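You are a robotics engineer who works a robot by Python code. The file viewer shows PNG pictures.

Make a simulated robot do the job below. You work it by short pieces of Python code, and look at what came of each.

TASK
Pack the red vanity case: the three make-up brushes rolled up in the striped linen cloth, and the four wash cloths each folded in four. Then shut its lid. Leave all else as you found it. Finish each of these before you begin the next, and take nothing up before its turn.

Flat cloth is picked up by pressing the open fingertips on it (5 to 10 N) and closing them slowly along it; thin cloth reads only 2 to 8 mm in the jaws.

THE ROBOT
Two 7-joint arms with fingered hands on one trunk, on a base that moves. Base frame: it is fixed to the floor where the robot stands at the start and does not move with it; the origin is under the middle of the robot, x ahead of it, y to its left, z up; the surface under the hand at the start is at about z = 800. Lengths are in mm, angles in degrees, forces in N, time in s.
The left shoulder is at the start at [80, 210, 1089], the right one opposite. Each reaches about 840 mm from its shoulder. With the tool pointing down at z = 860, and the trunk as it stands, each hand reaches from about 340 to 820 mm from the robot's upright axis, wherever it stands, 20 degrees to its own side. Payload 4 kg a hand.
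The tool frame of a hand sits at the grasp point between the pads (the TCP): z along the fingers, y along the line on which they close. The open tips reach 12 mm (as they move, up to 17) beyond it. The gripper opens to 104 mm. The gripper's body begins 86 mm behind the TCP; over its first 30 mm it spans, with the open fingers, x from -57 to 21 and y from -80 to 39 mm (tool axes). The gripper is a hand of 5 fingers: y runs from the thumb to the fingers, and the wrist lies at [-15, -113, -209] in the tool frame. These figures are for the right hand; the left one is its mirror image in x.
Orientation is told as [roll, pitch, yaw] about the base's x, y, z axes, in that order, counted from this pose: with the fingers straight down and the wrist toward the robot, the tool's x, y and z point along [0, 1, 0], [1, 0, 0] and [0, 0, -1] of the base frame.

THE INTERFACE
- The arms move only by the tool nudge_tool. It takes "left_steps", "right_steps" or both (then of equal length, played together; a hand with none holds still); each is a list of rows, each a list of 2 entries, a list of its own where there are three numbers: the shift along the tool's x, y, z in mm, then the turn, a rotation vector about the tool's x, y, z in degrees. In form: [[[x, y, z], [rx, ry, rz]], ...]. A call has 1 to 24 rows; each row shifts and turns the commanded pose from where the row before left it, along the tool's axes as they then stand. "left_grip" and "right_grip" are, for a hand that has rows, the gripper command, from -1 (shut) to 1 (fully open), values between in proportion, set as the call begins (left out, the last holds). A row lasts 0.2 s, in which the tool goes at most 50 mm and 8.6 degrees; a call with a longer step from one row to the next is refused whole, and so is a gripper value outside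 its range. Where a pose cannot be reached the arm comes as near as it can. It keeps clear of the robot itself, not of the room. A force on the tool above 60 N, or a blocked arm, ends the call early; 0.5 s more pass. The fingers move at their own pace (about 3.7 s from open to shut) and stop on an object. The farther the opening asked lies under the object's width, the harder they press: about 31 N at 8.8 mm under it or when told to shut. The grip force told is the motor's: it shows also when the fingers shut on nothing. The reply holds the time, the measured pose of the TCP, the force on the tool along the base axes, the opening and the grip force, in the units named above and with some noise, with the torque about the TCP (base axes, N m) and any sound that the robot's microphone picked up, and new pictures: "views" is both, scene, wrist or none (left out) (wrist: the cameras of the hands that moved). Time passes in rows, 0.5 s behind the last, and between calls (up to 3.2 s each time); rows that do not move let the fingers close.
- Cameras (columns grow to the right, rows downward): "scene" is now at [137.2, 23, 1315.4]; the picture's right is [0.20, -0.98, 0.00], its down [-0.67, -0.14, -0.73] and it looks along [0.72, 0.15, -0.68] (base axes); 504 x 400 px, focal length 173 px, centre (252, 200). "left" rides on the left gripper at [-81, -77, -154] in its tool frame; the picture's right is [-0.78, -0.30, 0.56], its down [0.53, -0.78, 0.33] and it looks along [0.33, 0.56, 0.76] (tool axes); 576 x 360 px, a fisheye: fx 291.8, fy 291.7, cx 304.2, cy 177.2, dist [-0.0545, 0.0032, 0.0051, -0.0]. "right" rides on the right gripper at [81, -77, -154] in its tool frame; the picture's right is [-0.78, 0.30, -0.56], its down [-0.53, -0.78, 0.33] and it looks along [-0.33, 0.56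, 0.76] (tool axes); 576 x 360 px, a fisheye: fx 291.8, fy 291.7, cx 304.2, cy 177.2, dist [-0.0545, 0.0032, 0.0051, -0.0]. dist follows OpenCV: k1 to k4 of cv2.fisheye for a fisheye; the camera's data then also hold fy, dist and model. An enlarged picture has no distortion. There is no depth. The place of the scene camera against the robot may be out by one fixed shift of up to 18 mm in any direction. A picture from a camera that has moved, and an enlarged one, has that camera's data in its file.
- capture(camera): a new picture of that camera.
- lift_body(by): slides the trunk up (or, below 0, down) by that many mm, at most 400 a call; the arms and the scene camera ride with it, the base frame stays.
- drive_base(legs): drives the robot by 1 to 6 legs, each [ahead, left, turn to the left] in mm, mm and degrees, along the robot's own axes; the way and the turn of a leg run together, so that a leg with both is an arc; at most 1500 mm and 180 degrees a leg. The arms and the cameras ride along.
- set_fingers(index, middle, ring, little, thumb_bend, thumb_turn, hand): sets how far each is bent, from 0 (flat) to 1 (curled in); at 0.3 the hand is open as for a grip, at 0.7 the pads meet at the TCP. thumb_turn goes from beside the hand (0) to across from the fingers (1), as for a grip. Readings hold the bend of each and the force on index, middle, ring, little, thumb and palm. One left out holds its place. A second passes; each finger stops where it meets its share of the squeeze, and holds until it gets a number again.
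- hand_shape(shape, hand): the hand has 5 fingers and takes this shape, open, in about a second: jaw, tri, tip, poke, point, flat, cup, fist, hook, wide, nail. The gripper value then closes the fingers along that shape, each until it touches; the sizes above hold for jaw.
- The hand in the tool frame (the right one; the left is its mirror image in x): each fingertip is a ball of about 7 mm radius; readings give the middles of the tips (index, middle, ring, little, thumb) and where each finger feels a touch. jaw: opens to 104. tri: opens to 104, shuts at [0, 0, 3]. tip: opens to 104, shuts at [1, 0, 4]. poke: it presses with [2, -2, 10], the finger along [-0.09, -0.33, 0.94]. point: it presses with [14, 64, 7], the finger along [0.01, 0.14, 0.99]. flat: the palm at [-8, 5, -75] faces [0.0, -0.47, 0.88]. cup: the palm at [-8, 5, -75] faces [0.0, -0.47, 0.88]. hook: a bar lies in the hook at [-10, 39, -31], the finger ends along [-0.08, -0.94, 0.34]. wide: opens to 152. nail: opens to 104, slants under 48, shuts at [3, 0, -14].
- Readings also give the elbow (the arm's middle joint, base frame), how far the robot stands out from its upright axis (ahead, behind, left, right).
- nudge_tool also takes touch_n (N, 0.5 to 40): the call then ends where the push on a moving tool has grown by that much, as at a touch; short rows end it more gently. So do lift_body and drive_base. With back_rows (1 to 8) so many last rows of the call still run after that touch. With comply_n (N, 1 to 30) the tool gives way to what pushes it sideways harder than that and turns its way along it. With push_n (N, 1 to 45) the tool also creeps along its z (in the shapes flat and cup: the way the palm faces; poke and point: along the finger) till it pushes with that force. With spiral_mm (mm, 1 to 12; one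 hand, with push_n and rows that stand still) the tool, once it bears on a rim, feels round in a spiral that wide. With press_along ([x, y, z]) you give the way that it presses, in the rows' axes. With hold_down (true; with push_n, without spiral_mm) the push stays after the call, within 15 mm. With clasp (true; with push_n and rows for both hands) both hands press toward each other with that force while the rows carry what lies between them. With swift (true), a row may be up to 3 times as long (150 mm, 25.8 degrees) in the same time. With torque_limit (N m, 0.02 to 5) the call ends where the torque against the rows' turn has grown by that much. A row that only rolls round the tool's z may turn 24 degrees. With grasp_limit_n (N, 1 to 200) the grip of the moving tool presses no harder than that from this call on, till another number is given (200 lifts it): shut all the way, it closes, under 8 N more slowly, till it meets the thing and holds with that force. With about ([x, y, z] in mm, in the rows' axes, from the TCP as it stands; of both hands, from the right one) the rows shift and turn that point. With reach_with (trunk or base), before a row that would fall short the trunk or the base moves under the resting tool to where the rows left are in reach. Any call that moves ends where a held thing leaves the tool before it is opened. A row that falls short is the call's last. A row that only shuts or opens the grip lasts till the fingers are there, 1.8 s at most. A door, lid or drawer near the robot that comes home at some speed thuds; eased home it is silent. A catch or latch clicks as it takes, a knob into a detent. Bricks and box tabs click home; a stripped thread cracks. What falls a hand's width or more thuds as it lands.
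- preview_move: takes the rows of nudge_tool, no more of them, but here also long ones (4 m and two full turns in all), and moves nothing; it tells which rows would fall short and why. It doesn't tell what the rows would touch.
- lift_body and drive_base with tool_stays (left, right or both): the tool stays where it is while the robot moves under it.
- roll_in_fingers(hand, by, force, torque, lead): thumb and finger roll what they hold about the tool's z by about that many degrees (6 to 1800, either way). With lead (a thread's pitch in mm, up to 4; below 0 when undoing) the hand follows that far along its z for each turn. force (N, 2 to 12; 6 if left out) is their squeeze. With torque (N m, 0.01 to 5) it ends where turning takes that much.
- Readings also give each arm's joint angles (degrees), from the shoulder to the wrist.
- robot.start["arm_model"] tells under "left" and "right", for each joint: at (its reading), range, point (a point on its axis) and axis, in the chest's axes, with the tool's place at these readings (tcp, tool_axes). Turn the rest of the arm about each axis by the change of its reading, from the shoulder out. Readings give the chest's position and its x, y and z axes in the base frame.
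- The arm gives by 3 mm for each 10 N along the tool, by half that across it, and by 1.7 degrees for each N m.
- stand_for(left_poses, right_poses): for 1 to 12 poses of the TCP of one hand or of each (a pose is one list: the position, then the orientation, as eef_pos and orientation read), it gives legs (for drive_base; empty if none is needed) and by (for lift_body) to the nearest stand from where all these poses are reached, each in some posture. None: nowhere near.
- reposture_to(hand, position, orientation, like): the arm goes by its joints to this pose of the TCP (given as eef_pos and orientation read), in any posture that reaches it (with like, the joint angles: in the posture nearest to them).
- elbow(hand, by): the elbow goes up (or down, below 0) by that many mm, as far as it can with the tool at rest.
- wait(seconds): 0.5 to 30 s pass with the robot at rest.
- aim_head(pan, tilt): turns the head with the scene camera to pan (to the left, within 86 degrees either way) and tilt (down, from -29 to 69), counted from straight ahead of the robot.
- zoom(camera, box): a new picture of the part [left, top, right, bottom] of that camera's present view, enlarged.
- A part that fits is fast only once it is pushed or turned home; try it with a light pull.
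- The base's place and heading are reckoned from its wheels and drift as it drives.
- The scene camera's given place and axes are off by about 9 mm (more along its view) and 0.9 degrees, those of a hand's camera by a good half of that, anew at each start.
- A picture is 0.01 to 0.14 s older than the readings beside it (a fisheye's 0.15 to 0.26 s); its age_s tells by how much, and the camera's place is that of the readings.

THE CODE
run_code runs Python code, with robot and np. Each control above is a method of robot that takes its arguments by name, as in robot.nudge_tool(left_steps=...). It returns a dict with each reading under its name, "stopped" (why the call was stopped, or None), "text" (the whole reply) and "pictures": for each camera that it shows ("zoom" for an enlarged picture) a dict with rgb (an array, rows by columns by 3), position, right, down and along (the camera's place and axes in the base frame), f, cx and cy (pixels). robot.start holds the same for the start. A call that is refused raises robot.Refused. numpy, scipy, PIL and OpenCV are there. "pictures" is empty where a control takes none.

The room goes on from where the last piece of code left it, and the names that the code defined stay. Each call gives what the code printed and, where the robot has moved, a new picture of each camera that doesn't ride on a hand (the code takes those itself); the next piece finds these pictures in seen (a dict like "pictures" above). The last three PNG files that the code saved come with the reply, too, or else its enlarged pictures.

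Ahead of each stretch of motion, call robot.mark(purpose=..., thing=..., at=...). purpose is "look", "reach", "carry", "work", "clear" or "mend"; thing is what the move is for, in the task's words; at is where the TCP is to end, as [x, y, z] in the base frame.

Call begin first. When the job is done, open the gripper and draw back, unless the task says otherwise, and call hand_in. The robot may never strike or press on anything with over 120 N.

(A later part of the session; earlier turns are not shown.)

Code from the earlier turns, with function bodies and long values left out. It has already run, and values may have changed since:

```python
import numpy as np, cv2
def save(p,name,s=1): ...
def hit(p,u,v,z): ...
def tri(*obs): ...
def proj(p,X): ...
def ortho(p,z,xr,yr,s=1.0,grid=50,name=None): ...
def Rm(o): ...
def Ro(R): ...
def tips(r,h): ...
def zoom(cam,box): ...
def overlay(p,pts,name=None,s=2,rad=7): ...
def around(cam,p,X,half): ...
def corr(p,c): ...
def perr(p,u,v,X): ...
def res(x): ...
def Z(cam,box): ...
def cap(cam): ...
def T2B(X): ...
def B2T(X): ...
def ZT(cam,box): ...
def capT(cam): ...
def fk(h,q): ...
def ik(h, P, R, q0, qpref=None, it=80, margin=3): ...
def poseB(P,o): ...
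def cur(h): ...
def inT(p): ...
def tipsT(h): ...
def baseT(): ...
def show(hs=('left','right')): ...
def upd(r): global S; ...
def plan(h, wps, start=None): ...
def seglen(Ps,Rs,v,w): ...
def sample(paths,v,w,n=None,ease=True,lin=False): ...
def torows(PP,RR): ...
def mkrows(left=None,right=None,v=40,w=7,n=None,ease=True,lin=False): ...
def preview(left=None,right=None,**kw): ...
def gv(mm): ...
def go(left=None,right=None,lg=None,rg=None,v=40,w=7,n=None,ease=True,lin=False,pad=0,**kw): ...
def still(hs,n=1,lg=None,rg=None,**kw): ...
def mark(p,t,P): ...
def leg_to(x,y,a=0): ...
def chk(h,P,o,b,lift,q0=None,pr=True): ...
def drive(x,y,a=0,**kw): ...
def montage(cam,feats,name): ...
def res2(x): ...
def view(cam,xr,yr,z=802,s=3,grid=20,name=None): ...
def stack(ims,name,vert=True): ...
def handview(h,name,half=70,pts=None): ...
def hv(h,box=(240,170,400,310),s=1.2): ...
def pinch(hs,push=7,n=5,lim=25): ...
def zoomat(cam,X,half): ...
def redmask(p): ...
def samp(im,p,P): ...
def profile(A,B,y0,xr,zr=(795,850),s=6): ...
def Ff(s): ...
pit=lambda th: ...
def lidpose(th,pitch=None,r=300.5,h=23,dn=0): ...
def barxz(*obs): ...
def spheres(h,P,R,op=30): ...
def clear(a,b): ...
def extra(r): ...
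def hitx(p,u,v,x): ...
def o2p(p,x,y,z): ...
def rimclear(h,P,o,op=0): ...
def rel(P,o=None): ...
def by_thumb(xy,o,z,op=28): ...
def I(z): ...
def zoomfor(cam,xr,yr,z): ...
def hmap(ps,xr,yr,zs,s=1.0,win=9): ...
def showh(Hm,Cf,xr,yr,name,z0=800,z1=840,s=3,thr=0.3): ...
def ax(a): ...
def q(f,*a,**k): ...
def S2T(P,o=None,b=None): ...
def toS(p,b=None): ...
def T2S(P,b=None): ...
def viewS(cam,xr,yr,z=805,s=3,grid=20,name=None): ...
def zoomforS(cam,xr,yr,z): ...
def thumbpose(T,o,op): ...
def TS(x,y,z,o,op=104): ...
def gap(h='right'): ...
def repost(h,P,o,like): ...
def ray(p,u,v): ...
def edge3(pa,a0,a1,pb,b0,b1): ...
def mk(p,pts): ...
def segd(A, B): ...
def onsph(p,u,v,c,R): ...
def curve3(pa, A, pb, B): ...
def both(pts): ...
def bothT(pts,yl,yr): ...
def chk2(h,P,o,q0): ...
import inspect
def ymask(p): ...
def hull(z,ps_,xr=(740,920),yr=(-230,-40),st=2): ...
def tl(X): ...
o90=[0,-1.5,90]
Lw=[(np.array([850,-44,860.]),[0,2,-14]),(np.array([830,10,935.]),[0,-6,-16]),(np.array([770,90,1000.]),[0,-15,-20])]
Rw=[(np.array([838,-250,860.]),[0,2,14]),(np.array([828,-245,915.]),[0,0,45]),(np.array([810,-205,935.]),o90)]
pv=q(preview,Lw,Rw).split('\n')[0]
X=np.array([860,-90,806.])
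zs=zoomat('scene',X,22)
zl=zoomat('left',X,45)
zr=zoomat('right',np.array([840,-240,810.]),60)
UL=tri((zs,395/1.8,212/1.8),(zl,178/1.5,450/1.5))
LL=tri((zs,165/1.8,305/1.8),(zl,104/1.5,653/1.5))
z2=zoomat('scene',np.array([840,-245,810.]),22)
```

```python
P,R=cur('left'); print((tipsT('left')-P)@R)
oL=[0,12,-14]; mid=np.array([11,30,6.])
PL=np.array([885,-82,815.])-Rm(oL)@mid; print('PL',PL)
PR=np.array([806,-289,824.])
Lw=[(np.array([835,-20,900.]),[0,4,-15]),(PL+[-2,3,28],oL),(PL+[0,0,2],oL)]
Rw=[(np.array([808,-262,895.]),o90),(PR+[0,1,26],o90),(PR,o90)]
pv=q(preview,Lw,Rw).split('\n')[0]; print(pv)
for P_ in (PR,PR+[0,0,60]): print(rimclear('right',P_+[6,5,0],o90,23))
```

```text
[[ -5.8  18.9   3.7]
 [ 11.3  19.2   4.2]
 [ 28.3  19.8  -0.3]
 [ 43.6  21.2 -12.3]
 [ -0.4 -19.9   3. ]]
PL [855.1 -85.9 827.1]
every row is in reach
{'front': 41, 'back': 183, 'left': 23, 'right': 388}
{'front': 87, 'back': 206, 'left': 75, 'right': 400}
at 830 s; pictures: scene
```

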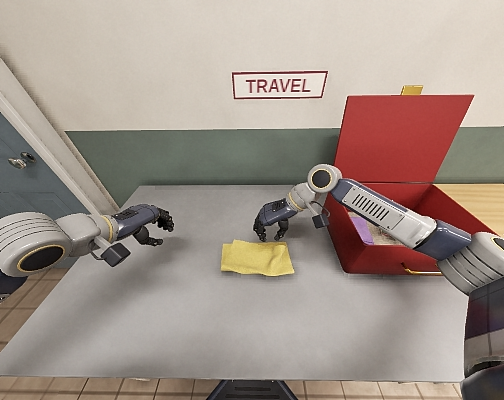

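```python
oR=[0,9,90]; PR=np.array([806,-288,826.])
print(rimclear('right',PR+[6,5,-6],oR,23)); print(chk2('right',PR+[0,0,-6],oR,np.array([37, 79, -80, 84, 105, -71, -47.])))
print(PR+Rm(oR)@np.array([-11,19,4.2]), PR+Rm(oR)@np.array([6,19,3.7]), PR+Rm(oR)@np.array([0,-20,3]))
mid=np.array([11.3,30,4.8])
PL=np.array([885,-82,815.])-Rm(oL)@mid; print('PL',PL)
Lw=[(np.array([835,-20,900.]),[0,4,-15]),(PL+[-2,3,28],oL),(PL+[0,0,2],oL)]
Rw=[(np.array([808,-262,895.]),[0,5,90]),(PR+[0,1,26],oR),(PR,oR)]
pv=q(preview,Lw,Rw).split('\n')[0]; print(pv)
```

```text
{'front': 74, 'back': 199, 'left': 62, 'right': 430}
[ 43.  72. -93.  80.  96. -68. -57.] el [ 595. -568. 1066.] wr [ 818. -367. 1044.] rim 92 0
[ 43.3  71.9 -92.6  80.5  95.9 -68.3 -57.3]
[ 817.  -269.9  818.9] [ 800.  -269.8  819.4] [ 806.  -308.2  826.2]
PL [854.8 -86.1 825.9]
every row is in reach
at 830 s; pictures: scene
```

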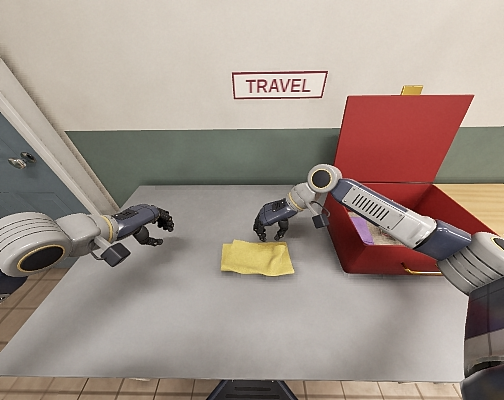

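```python
mark('mend','yellow wash cloth (straighten the upper layer)',PL)
r=go(left=Lw,right=Rw,lg=46,v=26,w=6,pad=1)
show(['left','right']); print(tipsT('left')); print(tipsT('right'))
X=np.array([870,-85,808.])
save(zoomat('left',X,75),'a.png',1.4); save(zoomat('right',X,40),'b.png',1.4); save(zoomat('right',np.array([820,-260,808.]),80),'c.png',1.4)
```

```text
left [855.3 -86.7 828.5] [ -0.1  12.  -14.2] open 45.5 gf 0.1 F [-0.8 -2.9  0.8] ff [0.0, 0.1, 0.1, 0.0, 0.0, 0.0] q [27, 71, -90, 85, 53, -70, 48] el [ 652.  212. 1063.]
right [ 807.3 -288.7  825.7] [ 0.   9.  90.1] open 23.2 gf 0.1 F [ 0.2 -1.6  0. ] ff [0.1, 0.1, 0.0, 0.0, 0.1, 0.0] q [44, 73, -92, 82, 96, -69, -57] el [ 597. -568. 1069.]
t 833.7 base [ 324.5 -145.6   -0.1] chest z 1158.4 stopped None
[[881.4 -99.3 817.7]
 [885.2 -83.1 817.5]
 [891.6 -67.7 821.9]
 [900.1 -53.2 833.1]
 [825.4 -79.  831.4]]
[[ 801.9 -271.   818.8]
 [ 818.7 -270.9  818.6]
 [ 835.  -269.2  822.7]
 [ 850.2 -265.8  834.8]
 [ 807.3 -308.5  826.2]]
at 834 s; pictures: scene, a.png, b.png, c.png
```

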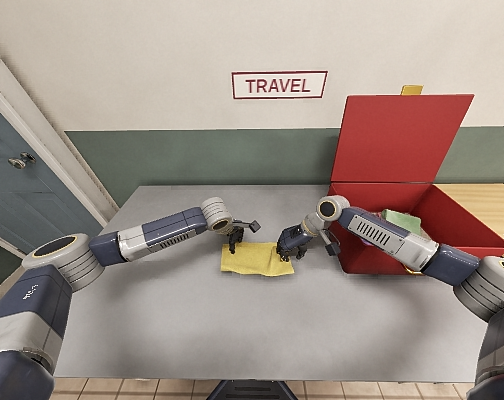

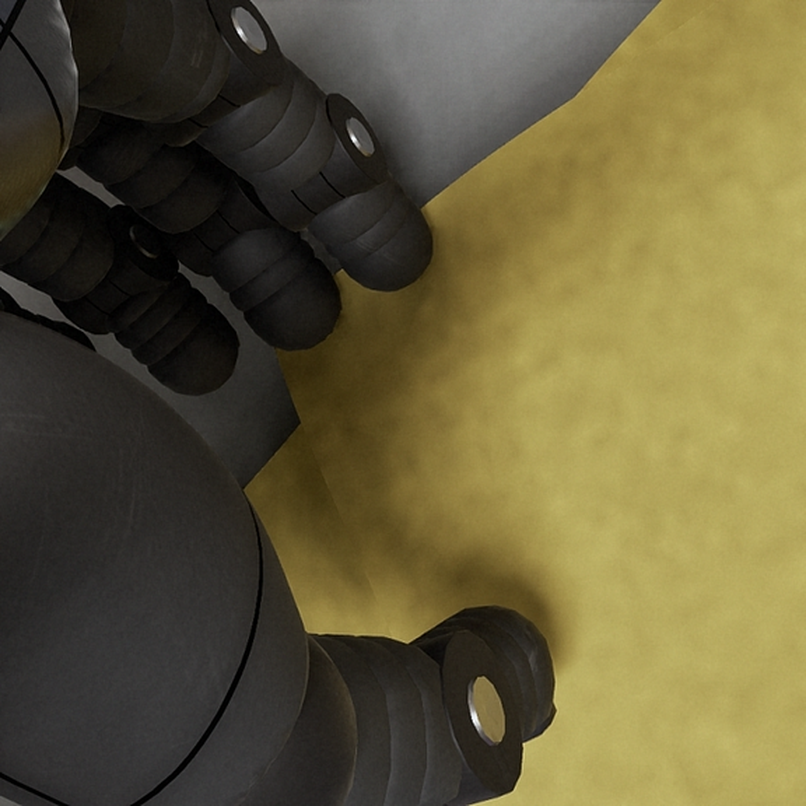

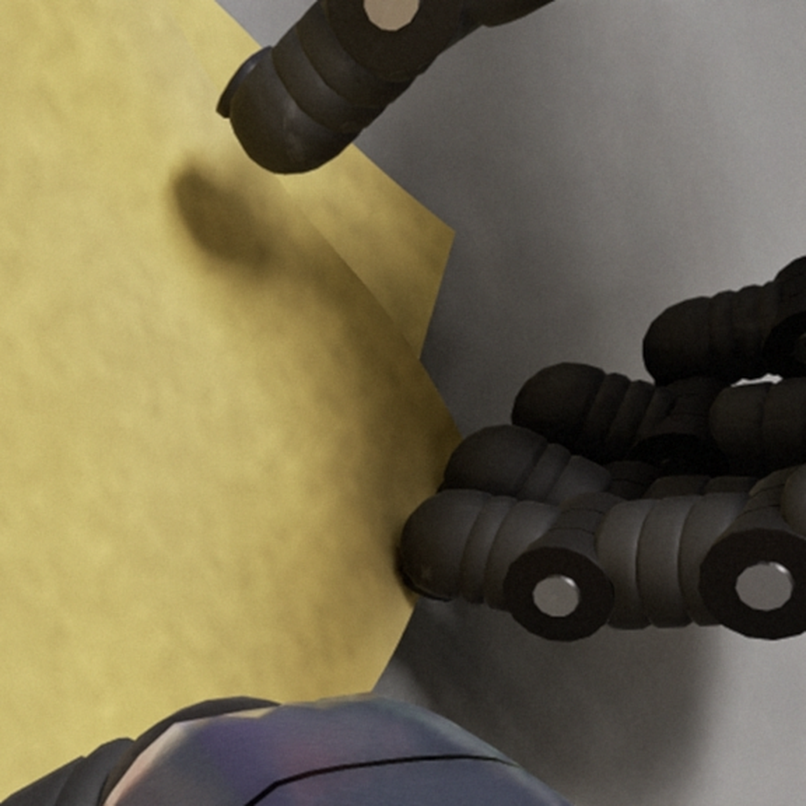

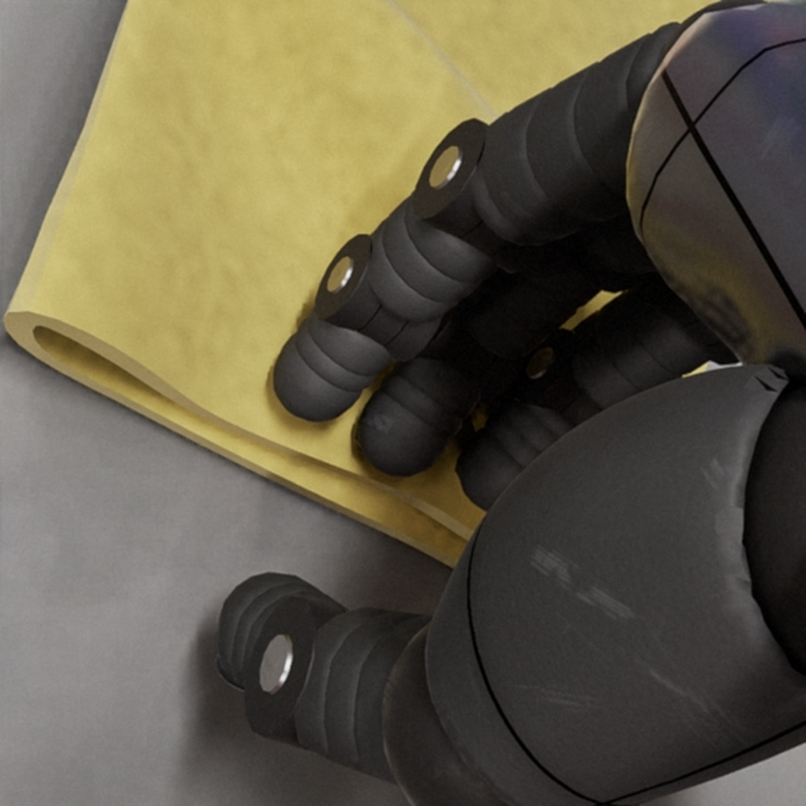

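```python
mark('mend','yellow wash cloth (slide the upper corner square)',[852,-52,822])
r=go(left=[(cur('left')[0]+[1,0,-4],oL)],right=[(cur('right')[0]+[0,0,-3],oR)],n=1)
r=still(['left','right'],n=2,push_n=4)
show(['left','right']); tL=tipsT('left'); print(tL[:2]); print(tipsT('right')[:2])
P,R=cur('left'); mid=R.T@(tL[1]-P)
oL2=[0,12,-2]; PL2=np.array([881.5,-41,tL[1][2]])-Rm(oL2)@mid; print(PL2)
r=go(left=[(PL2,oL2)],right=[(cur('right')[0],None)],n=7,push_n=4)
show(['left','right']); print(tipsT('left')[:2])
stack([view('scene',(720,910),(-300,10),806,3,20)],'a.png')
save(zoomat('left',np.array([840,-110,808.]),150),'b.png',1.4); save(zoomat('right',np.array([850,-70,808.]),55),'c.png',1.4)
```

```text
left [856.2 -86.6 822.5] [ -0.1  11.9 -13.7] open 46.0 gf 0.0 F [ 0.5 -1.8  3.4] ff [0.0, 0.1, 0.1, 0.0, 0.1, 0.1] q [27, 71, -91, 84, 52, -70, 48] el [ 651.  211. 1059.]
right [ 807.1 -288.7  821. ] [-0.1  8.9 90.1] open 23.7 gf 0.0 F [ 2.9 -0.8  2.4] ff [0.0, 0.0, 0.0, 0.1, 0.0, 0.1] q [44, 72, -92, 81, 96, -68, -58] el [ 596. -567. 1066.]
t 835.4 base [ 324.5 -145.6   -0.1] chest z 1158.5 stopped None
[[881.9 -98.3 812.9]
 [886.  -82.7 811.6]]
[[ 801.7 -271.   814.2]
 [ 818.5 -270.9  814. ]]
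[853.1 -50.8 822.5]
left [852.3 -50.6 821.8] [ 0.  11.7 -2.3] open 46.0 gf 0.1 F [ 2.  -3.5  3.9] ff [0.0, 0.1, 0.1, 0.0, 0.1, 0.0] q [32, 69, -91, 88, 48, -74, 58] el [ 635.  230. 1052.]
right [ 807.2 -288.6  820. ] [-0.1  8.8 90.1] open 24.4 gf 0.0 F [2.3 0.4 3.9] ff [0.1, 0.0, 0.1, 0.0, 0.0, 0.0] q [44, 72, -92, 81, 96, -68, -58] el [ 596. -567. 1065.]
t 837.3 base [ 324.5 -145.6   -0.1] chest z 1158.4 stopped None
[[880.6 -58.1 811.6]
 [880.8 -40.9 811. ]]
at 837 s; pictures: scene, a.png, b.png, c.png
```

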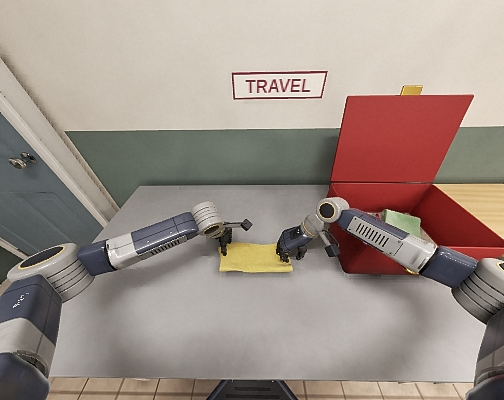

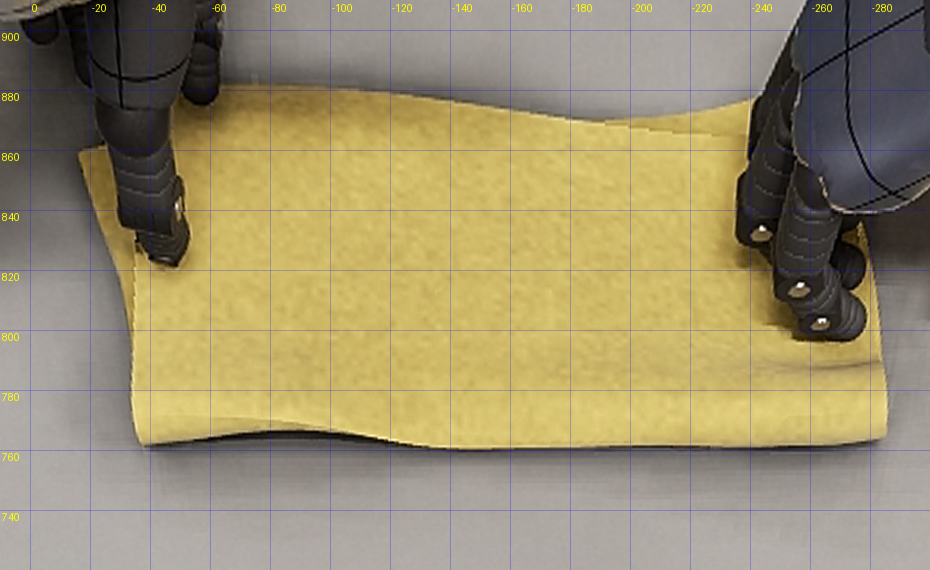

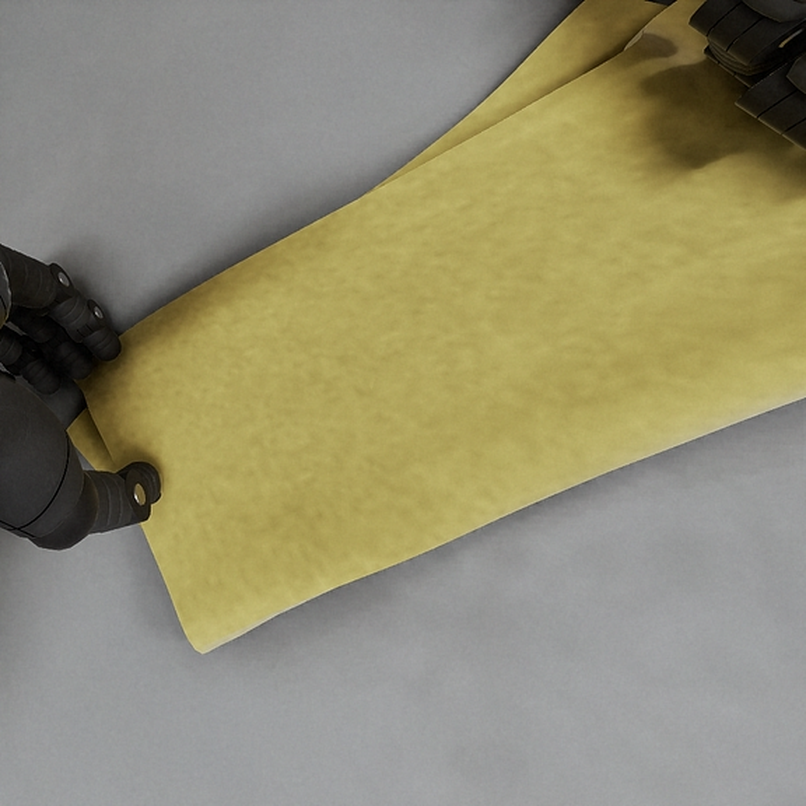

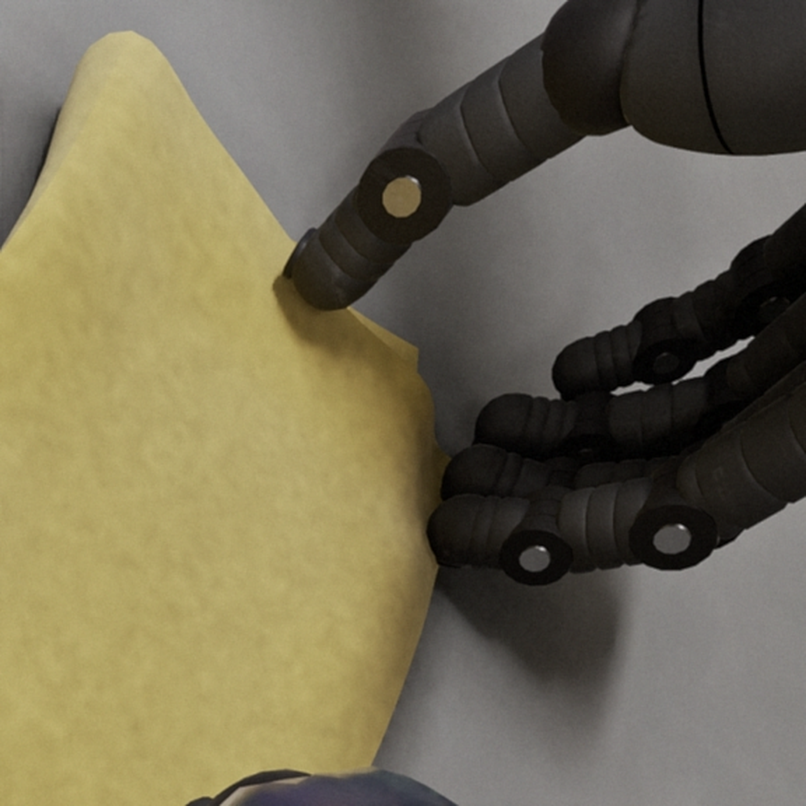

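```python
PL=cur('left')[0]; PR=cur('right')[0]
Lw=[(PL+[0,0,35],oL2),(np.array([825,15,935.]),[0,-3,-12]),(np.array([770,90,1000.]),[0,-15,-20])]
Rw=[(PR+[0,0,35],oR),(np.array([810,-255,900.]),[0,4,90]),(np.array([812,-200,925.]),o90)]
pv=q(preview,Lw,Rw).split('\n')[0]; print(pv)
mark('reach','yellow wash cloth (middle, for the second fold)',[812,-200,925])
r=go(left=Lw,right=Rw,rg=46,v=22,w=7,pad=1)
show(['left','right'])
stack([view('scene',(720,910),(-300,10),806,3,20)],'a.png')
save(zoomat('left',np.array([830,-90,806.]),65),'b.png',1.5); save(zoomat('right',np.array([820,-200,806.]),110),'c.png',1.4)
```

```text
every row is in reach
left [ 770.2   90.3 1000. ] [  0.  -14.6 -19.7] open 46.2 gf 0.0 F [ 2.9 -2.1 -0.5] ff [0.0, 0.1, 0.0, 0.1, 0.0, 0.0] q [85, 75, -78, 127, 67, -60, 22] el [ 415.  356. 1078.]
right [ 811.9 -199.7  923. ] [ 0.  -1.2 90.1] open 46.5 gf 0.0 F [ 1.  -2.7 -0.7] ff [0.0, 0.1, 0.0, 0.1, 0.0, 0.0] q [36, 77, -81, 83, 104, -70, -48] el [ 630. -541. 1089.]
t 840.9 base [ 324.5 -145.6   -0.1] chest z 1158.1 stopped None
at 841 s; pictures: scene, a.png, b.png, c.png
```

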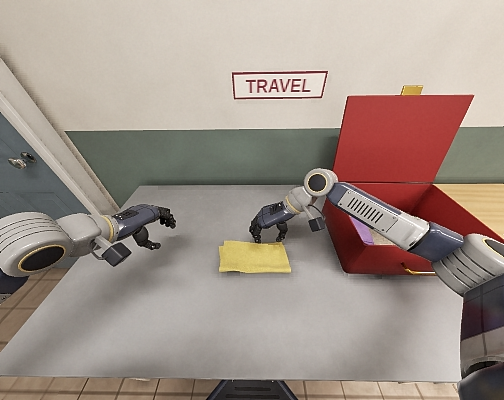

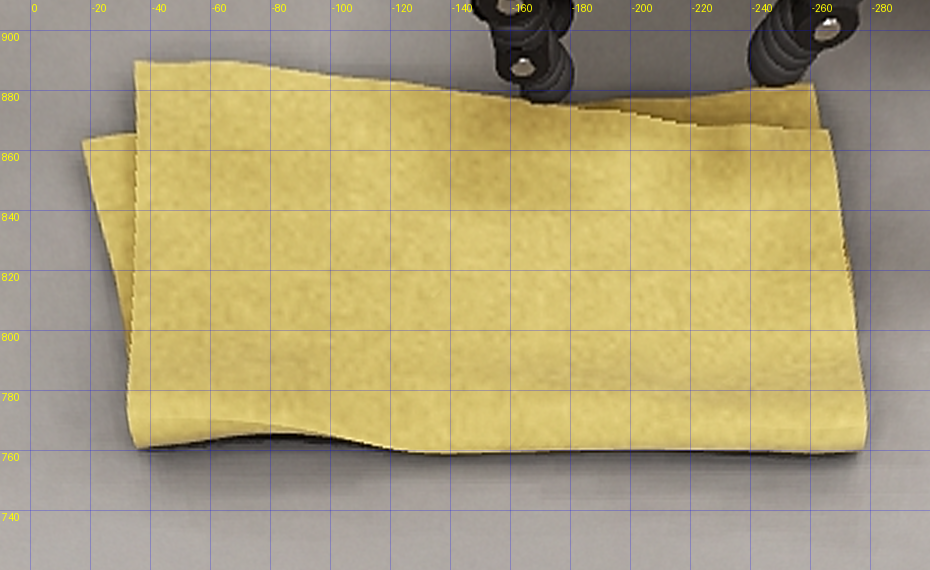

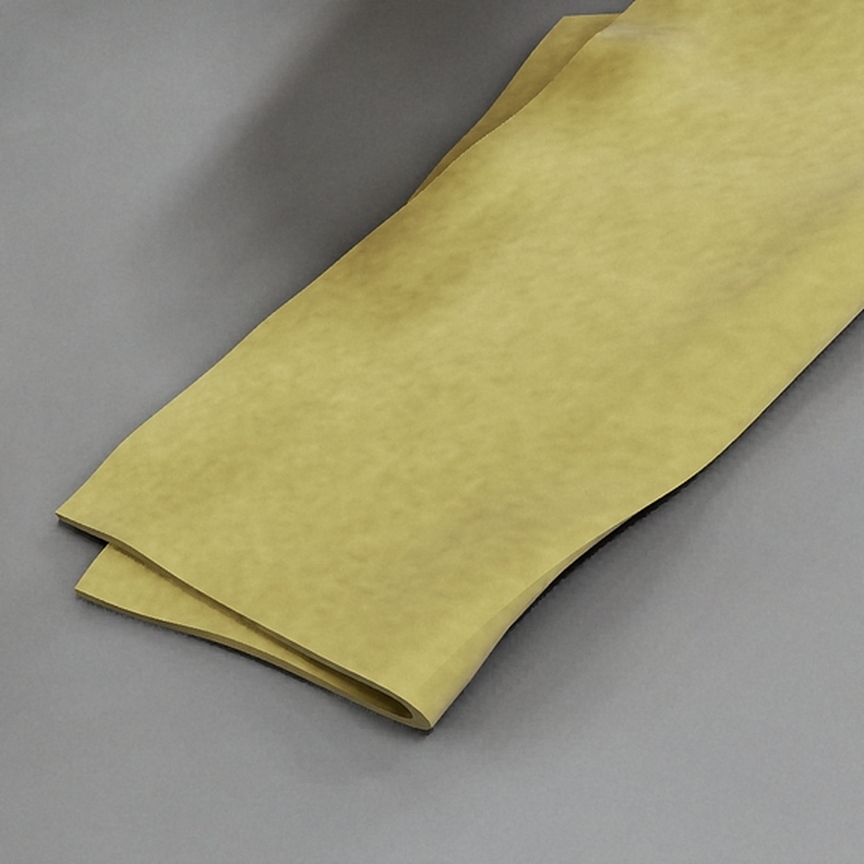

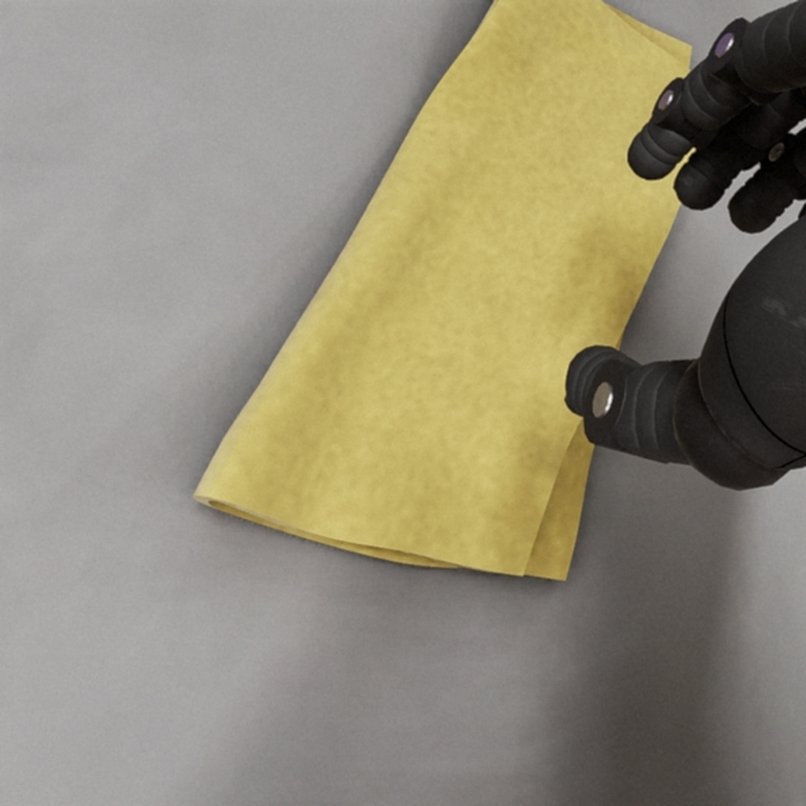

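```python
PP=np.array([821,-153,822.])
Rw=[(PP+[-2,-6,38],o90),(PP,o90)]
print(q(preview,None,Rw).split('\n')[0])
mark('reach','yellow wash cloth (pinch the middle)',PP)
r=go(right=Rw,v=20,w=6)
pinch(['right']); print(gap('right'))
r=still(['right'],n=2); show(['right']); print(gap('right'))
stack([view('scene',(720,910),(-300,10),806,3,20)],'a.png')
save(zoomat('left',np.array([820,-150,812.]),60),'b.png',1.5); save(zoomat('right',np.array([820,-153,812.]),110),'c.png',1.4)
```

```text
every row is in reach
right [ 821.5 -152.9  818.4] [ 0.  -1.6 89.6] open 0.0 gf 25.5 F [ 2.1 -0.6  7.6] ff [0.1, 0.2, 0.1, 0.0, 0.0, 0.0] q [28, 67, -88, 74, 97, -59, -53] el [ 640. -502. 1041.]
t 846.9 base [ 324.5 -145.6   -0.1] chest z 1158.2 stopped None
[19.6, 22.6]
right [ 821.4 -152.9  818.3] [ 0.  -1.6 89.6] open 0.0 gf 24.9 F [ 2.1 -0.8  7.6] ff [0.1, 0.0, 0.0, 0.1, 0.0, 0.1] q [28, 67, -88, 74, 97, -59, -53] el [ 640. -502. 1041.]
t 847.4 base [ 324.5 -145.6   -0.1] chest z 1158.2 stopped None
[19.6, 22.6]
at 847 s; pictures: scene, a.png, b.png, c.png
```

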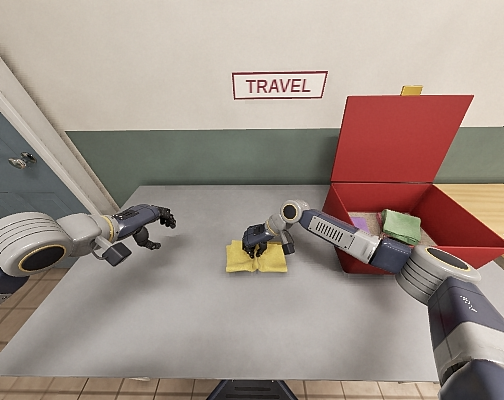

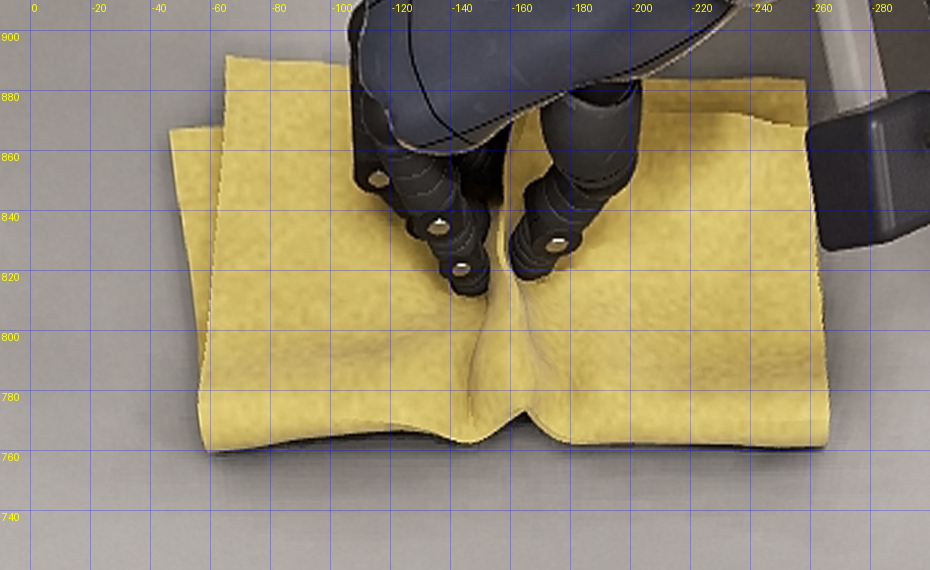

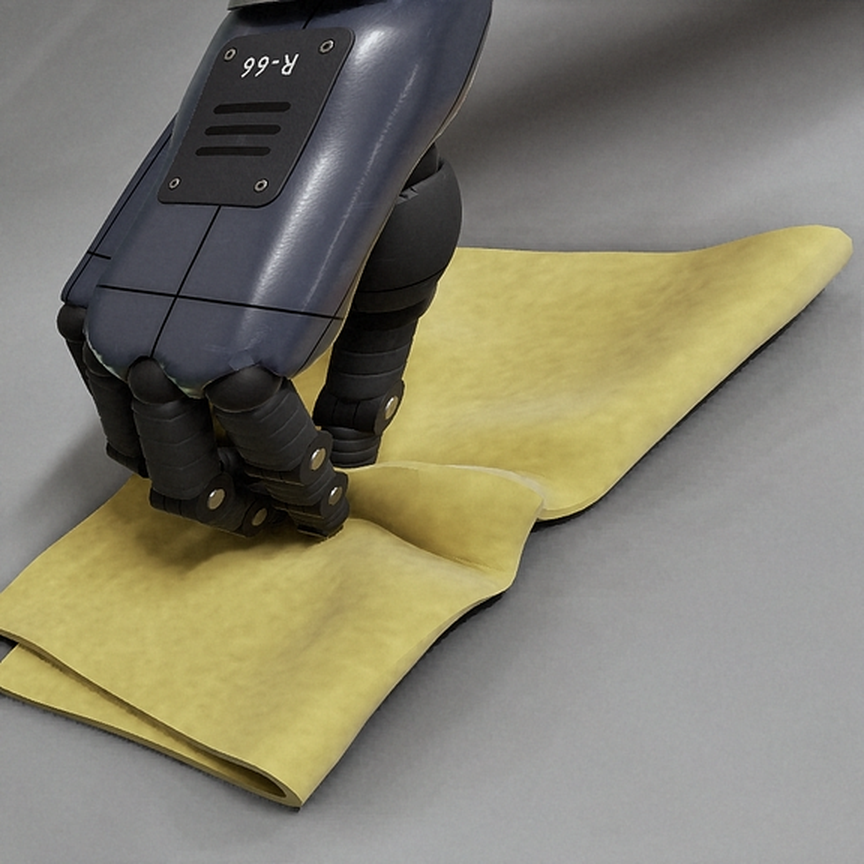

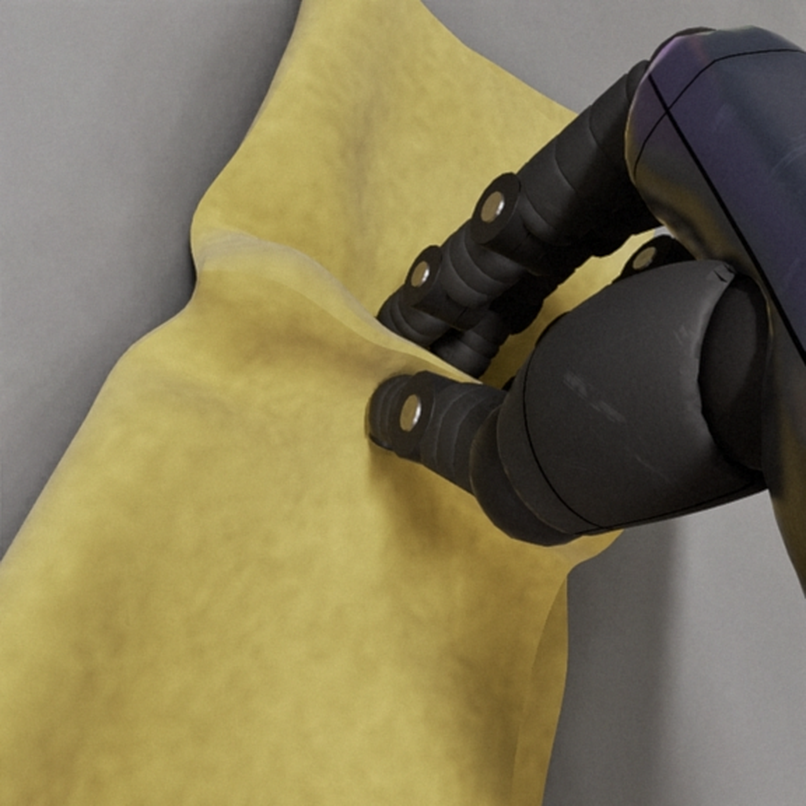

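```python
Y=-553
Rw=[(np.array([821,-153,880.]),o90),(np.array([823,-172,1000.]),[0,-1,82]),(np.array([832,-300,1102.]),[0,0,52]),(np.array([845,-460,1116.]),[0,2,17]),(np.array([850,Y,1092.]),[0,4,0])]
pv=q(preview,None,Rw).split('\n')[0]; print(pv)
qq=np.array([28, 67, -88, 74, 97, -59, -53.])
for P,o in Rw: qq=chk2('right',P,o,qq)
for x,z,p in [(850,1050,6),(850,997,14),(857,977,16),(874,959,17),(899,945,16),(931,931,13),(963,907,9),(986,878,6),(996,855,3)]:
    qq=chk2('right',[x,Y,z],[0,p,0],qq); print('   ',rimclear('right',np.array([x,Y,z])+[6,5,0],[0,p,0],0))
if pv.startswith('every'):
    mark('carry','yellow wash cloth',[850,Y,1092])
    r=go(right=Rw,v=26,w=6,pad=3)
    show(['right']); print(gap('right'))
    save(zoomat('right',np.array([900,-553,900.]),130),'a.png',1.5)
    save(zoomat('scene',np.array([880,-553,950.]),60),'b.png',1.6)
    save(zoomat('left',np.array([850,-553,1030.]),40),'c.png',1.3)
```

```text
every row is in reach
[ 27.  73. -84.  77. 100. -64. -48.] el [ 647. -507. 1071.] wr [ 833. -272. 1086.] rim 128 0
[ 31.  87. -76.  82. 105. -71. -33.] el [ 648. -528. 1137.] wr [ 819. -290. 1207.] rim 205 0
[ 50.  99. -68.  88. 106. -76. -10.] el [ 576. -598. 1200.] wr [ 771. -399. 1311.] rim 299 0
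[ 67. 104. -69.  86.  99. -77.   6.] el [ 496. -635. 1221.] wr [ 745. -505. 1329.] rim 344 0
[ 72. 103. -73.  80.  94. -76.  11.] el [ 472. -643. 1217.] wr [ 748. -568. 1309.] rim 333 0
[ 72.  99. -77.  82.  91. -74.  12.] el [ 474. -646. 1200.] wr [ 756. -568. 1270.] rim 300 0
    {'front': 107, 'back': 193, 'left': 108, 'right': 265}
[ 67.  96. -83.  77.  90. -76.  10.] el [ 499. -640. 1186.] wr [ 788. -568. 1227.] rim 258 0
    {'front': 76, 'back': 164, 'left': 80, 'right': 251}
[ 64.  94. -85.  74.  89. -75.  10.] el [ 512. -636. 1178.] wr [ 803. -568. 1209.] rim 241 0
    {'front': 73, 'back': 149, 'left': 75, 'right': 247}
[ 61.  92. -87.  68.  88. -75.   8.] el [ 530. -629. 1170.] wr [ 824. -568. 1192.] rim 224 0
    {'front': 83, 'back': 126, 'left': 74, 'right': 243}
[ 57.  91. -87.  63.  87. -72.   6.] el [ 549. -619. 1162.] wr [ 845. -568. 1177.] rim 210 0
    {'front': 101, 'back': 99, 'left': 73, 'right': 241}
[ 53.  89. -87.  57.  86. -68.   4.] el [ 567. -608. 1151.] wr [ 865. -568. 1160.] rim 194 0
    {'front': 121, 'back': 68, 'left': 72, 'right': 240}
[ 49.  86. -88.  51.  84. -61.   2.] el [ 581. -597. 1134.] wr [ 881. -568. 1131.] rim 170 0
    {'front': 142, 'back': 36, 'left': 70, 'right': 238}
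[ 46.  82. -88.  46.  83. -55.  -1.] el [ 592. -585. 1116.] wr [ 892. -568. 1098.] rim 143 0
    {'front': 127, 'back': 16, 'left': 48, 'right': 238}
[ 46.  79. -88.  44.  82. -50.  -1.] el [ 592. -582. 1101.] wr [ 891. -568. 1070.] rim 119 0
    {'front': 108, 'back': 9, 'left': 22, 'right': 238}
right [ 850.6 -552.5 1089.8] [0.1 4.  0.4] open 0.0 gf 25.5 F [ 0.8 -1.1 -2.2] ff [0.0, 0.0, 0.0, 0.1, 0.0, 0.0] q [72, 99, -70, 81, 90, -79, 10] el [ 480. -642. 1201.]
t 854.3 base [ 324.5 -145.6   -0.1] chest z 1159.0 stopped None
[20.6, 20.1]
at 856 s; pictures: scene, a.png, b.png, c.png
```

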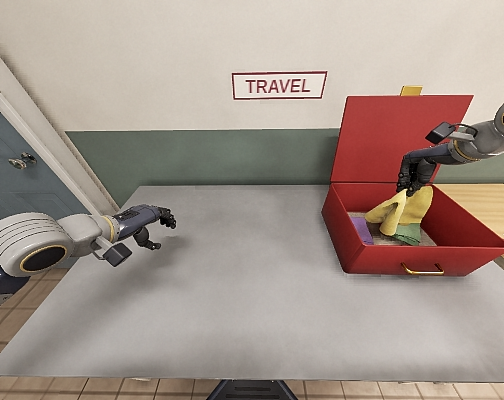

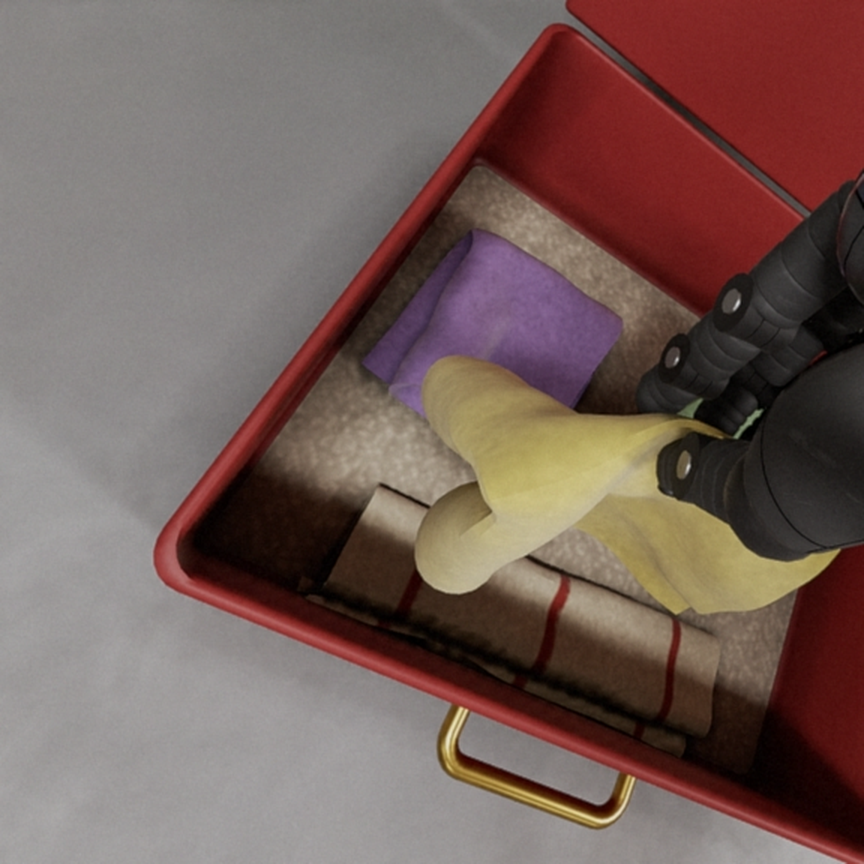

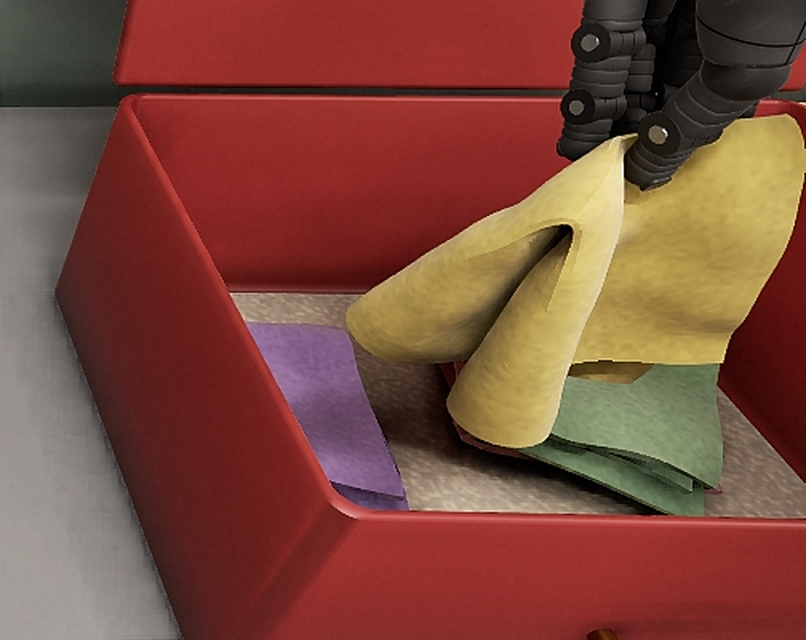

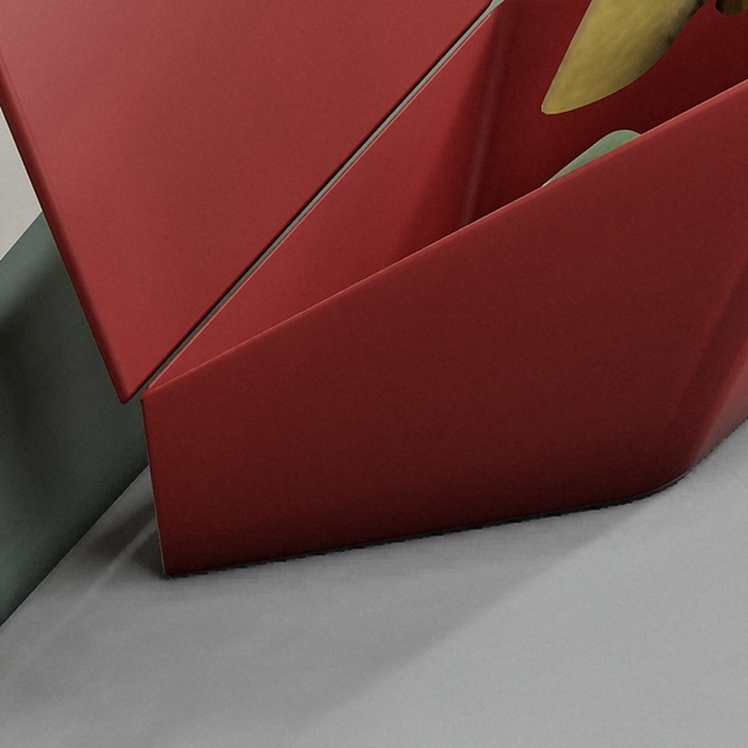

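```python
zr=zoomat('right',np.array([900,-553,900.]),130); zs=zoomat('scene',np.array([880,-553,950.]),60)
print('far tube end',tri((zs,347/1.6,315/1.6),(zr,432/1.5,365/1.5)))
print('near tube end',tri((zs,452/1.6,415/1.6),(zr,418/1.5,535/1.5)))
print('near free corner',tri((zs,722/1.6,362/1.6),(zr,697/1.5,613/1.5)))
print('free corner2',tri((zs,632/1.6,382/1.6),(zr,678/1.5,613/1.5)))
for n_,u,v in [('back-left',474,229),('back-right',622,320),('front-left low',362,362),('front-left up',388,390),('right edge',575,405)]:
    print(n_,hit(zr,u/1.5,v/1.5,820).round())
for n_,u,v in [('rim FL',165,555),('rim BL',557,28)]: print(n_,hit(zr,u/1.5,v/1.5,963).round())
for n_,u,v in [('floor BL',480,166),('floor back',700,312),('floor left',255,470)]: print(n_,hit(zr,u/1.5,v/1.5,806).round())
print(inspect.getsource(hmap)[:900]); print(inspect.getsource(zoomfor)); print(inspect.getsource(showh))
```

```text
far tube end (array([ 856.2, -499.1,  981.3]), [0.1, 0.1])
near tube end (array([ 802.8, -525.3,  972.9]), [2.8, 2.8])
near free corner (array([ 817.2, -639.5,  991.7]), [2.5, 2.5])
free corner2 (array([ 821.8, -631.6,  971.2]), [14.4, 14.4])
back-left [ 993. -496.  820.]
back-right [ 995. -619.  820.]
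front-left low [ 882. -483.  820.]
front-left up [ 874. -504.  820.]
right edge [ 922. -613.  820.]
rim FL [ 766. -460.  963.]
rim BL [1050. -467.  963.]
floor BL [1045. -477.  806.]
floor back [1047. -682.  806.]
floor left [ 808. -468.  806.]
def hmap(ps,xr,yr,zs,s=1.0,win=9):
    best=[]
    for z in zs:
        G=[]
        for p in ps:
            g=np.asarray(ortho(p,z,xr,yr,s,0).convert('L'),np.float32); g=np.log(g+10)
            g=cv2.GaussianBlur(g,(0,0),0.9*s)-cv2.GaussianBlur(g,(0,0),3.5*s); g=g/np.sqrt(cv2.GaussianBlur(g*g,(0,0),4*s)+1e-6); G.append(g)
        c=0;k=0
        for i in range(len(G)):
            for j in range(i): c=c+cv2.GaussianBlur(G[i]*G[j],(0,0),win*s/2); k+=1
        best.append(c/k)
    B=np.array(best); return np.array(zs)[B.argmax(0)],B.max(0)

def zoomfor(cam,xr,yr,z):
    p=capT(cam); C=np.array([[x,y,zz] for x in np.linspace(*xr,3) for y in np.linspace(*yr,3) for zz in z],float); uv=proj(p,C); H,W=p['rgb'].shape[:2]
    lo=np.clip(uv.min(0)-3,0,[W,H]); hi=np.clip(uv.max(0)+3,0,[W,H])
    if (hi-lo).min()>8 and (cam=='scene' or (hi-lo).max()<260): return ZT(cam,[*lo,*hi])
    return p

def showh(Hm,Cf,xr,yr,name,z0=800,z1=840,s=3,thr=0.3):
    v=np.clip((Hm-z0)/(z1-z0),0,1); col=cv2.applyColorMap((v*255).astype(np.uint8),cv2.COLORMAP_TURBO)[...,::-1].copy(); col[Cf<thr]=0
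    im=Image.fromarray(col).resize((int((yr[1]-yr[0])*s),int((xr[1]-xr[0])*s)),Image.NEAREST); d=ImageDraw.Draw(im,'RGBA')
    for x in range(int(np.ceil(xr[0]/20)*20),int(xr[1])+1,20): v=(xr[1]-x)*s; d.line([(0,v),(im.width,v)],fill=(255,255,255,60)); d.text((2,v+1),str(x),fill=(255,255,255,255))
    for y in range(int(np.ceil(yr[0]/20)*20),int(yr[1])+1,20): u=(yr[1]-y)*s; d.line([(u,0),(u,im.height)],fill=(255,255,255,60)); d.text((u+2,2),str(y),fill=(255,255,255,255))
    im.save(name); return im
at 856 s; pictures: 2084_zoom.png, 2086_zoom.png
```

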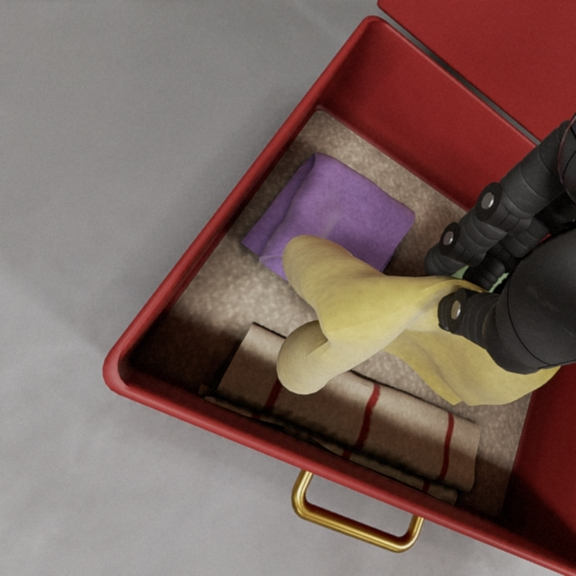

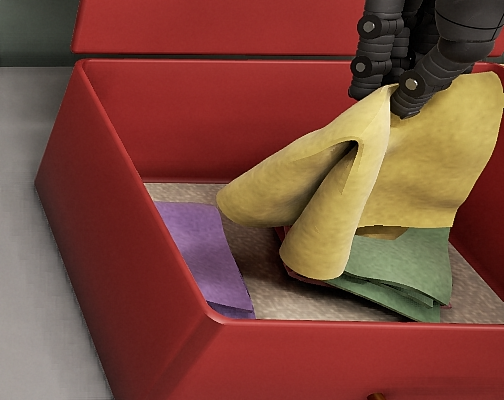

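```python
Rw=[(np.array([x,Y,z],float),[0,p,0]) for x,z,p in [(851,1050,7),(854,997,14),(862,977,16),(878,959,17),(901,945,16),(932,931,13),(963,907,9),(984,880,6),(993,858,3)]]
pv=q(preview,None,Rw).split('\n')[0]; print(pv)
if pv.startswith('every'):
    mark('carry','yellow wash cloth (lay it folded on the purple one)',[993,Y,858])
    r=go(right=Rw,v=15,w=4,pad=1)
    show(['right']); print(gap('right'))
    save(zoomat('right',np.array([935,-553,840.]),140),'a.png',1.5)
    save(zoomat('scene',np.array([930,-553,860.]),35),'b.png',1.6)
```

```text
every row is in reach
right [ 992.9 -554.   858. ] [ 0.   2.9 -0.2] open 0.0 gf 25.1 F [ 0.3 -2.8 -0.2] ff [0.0, 0.0, 0.0, 0.0, 0.0, 0.0] q [48, 78, -85, 47, 78, -51, -1] el [ 589. -583. 1094.]
t 860.4 base [ 324.5 -145.6   -0.1] chest z 1157.6 stopped None
[20.6, 21.1]
at 860 s; pictures: scene, a.png, b.png
```

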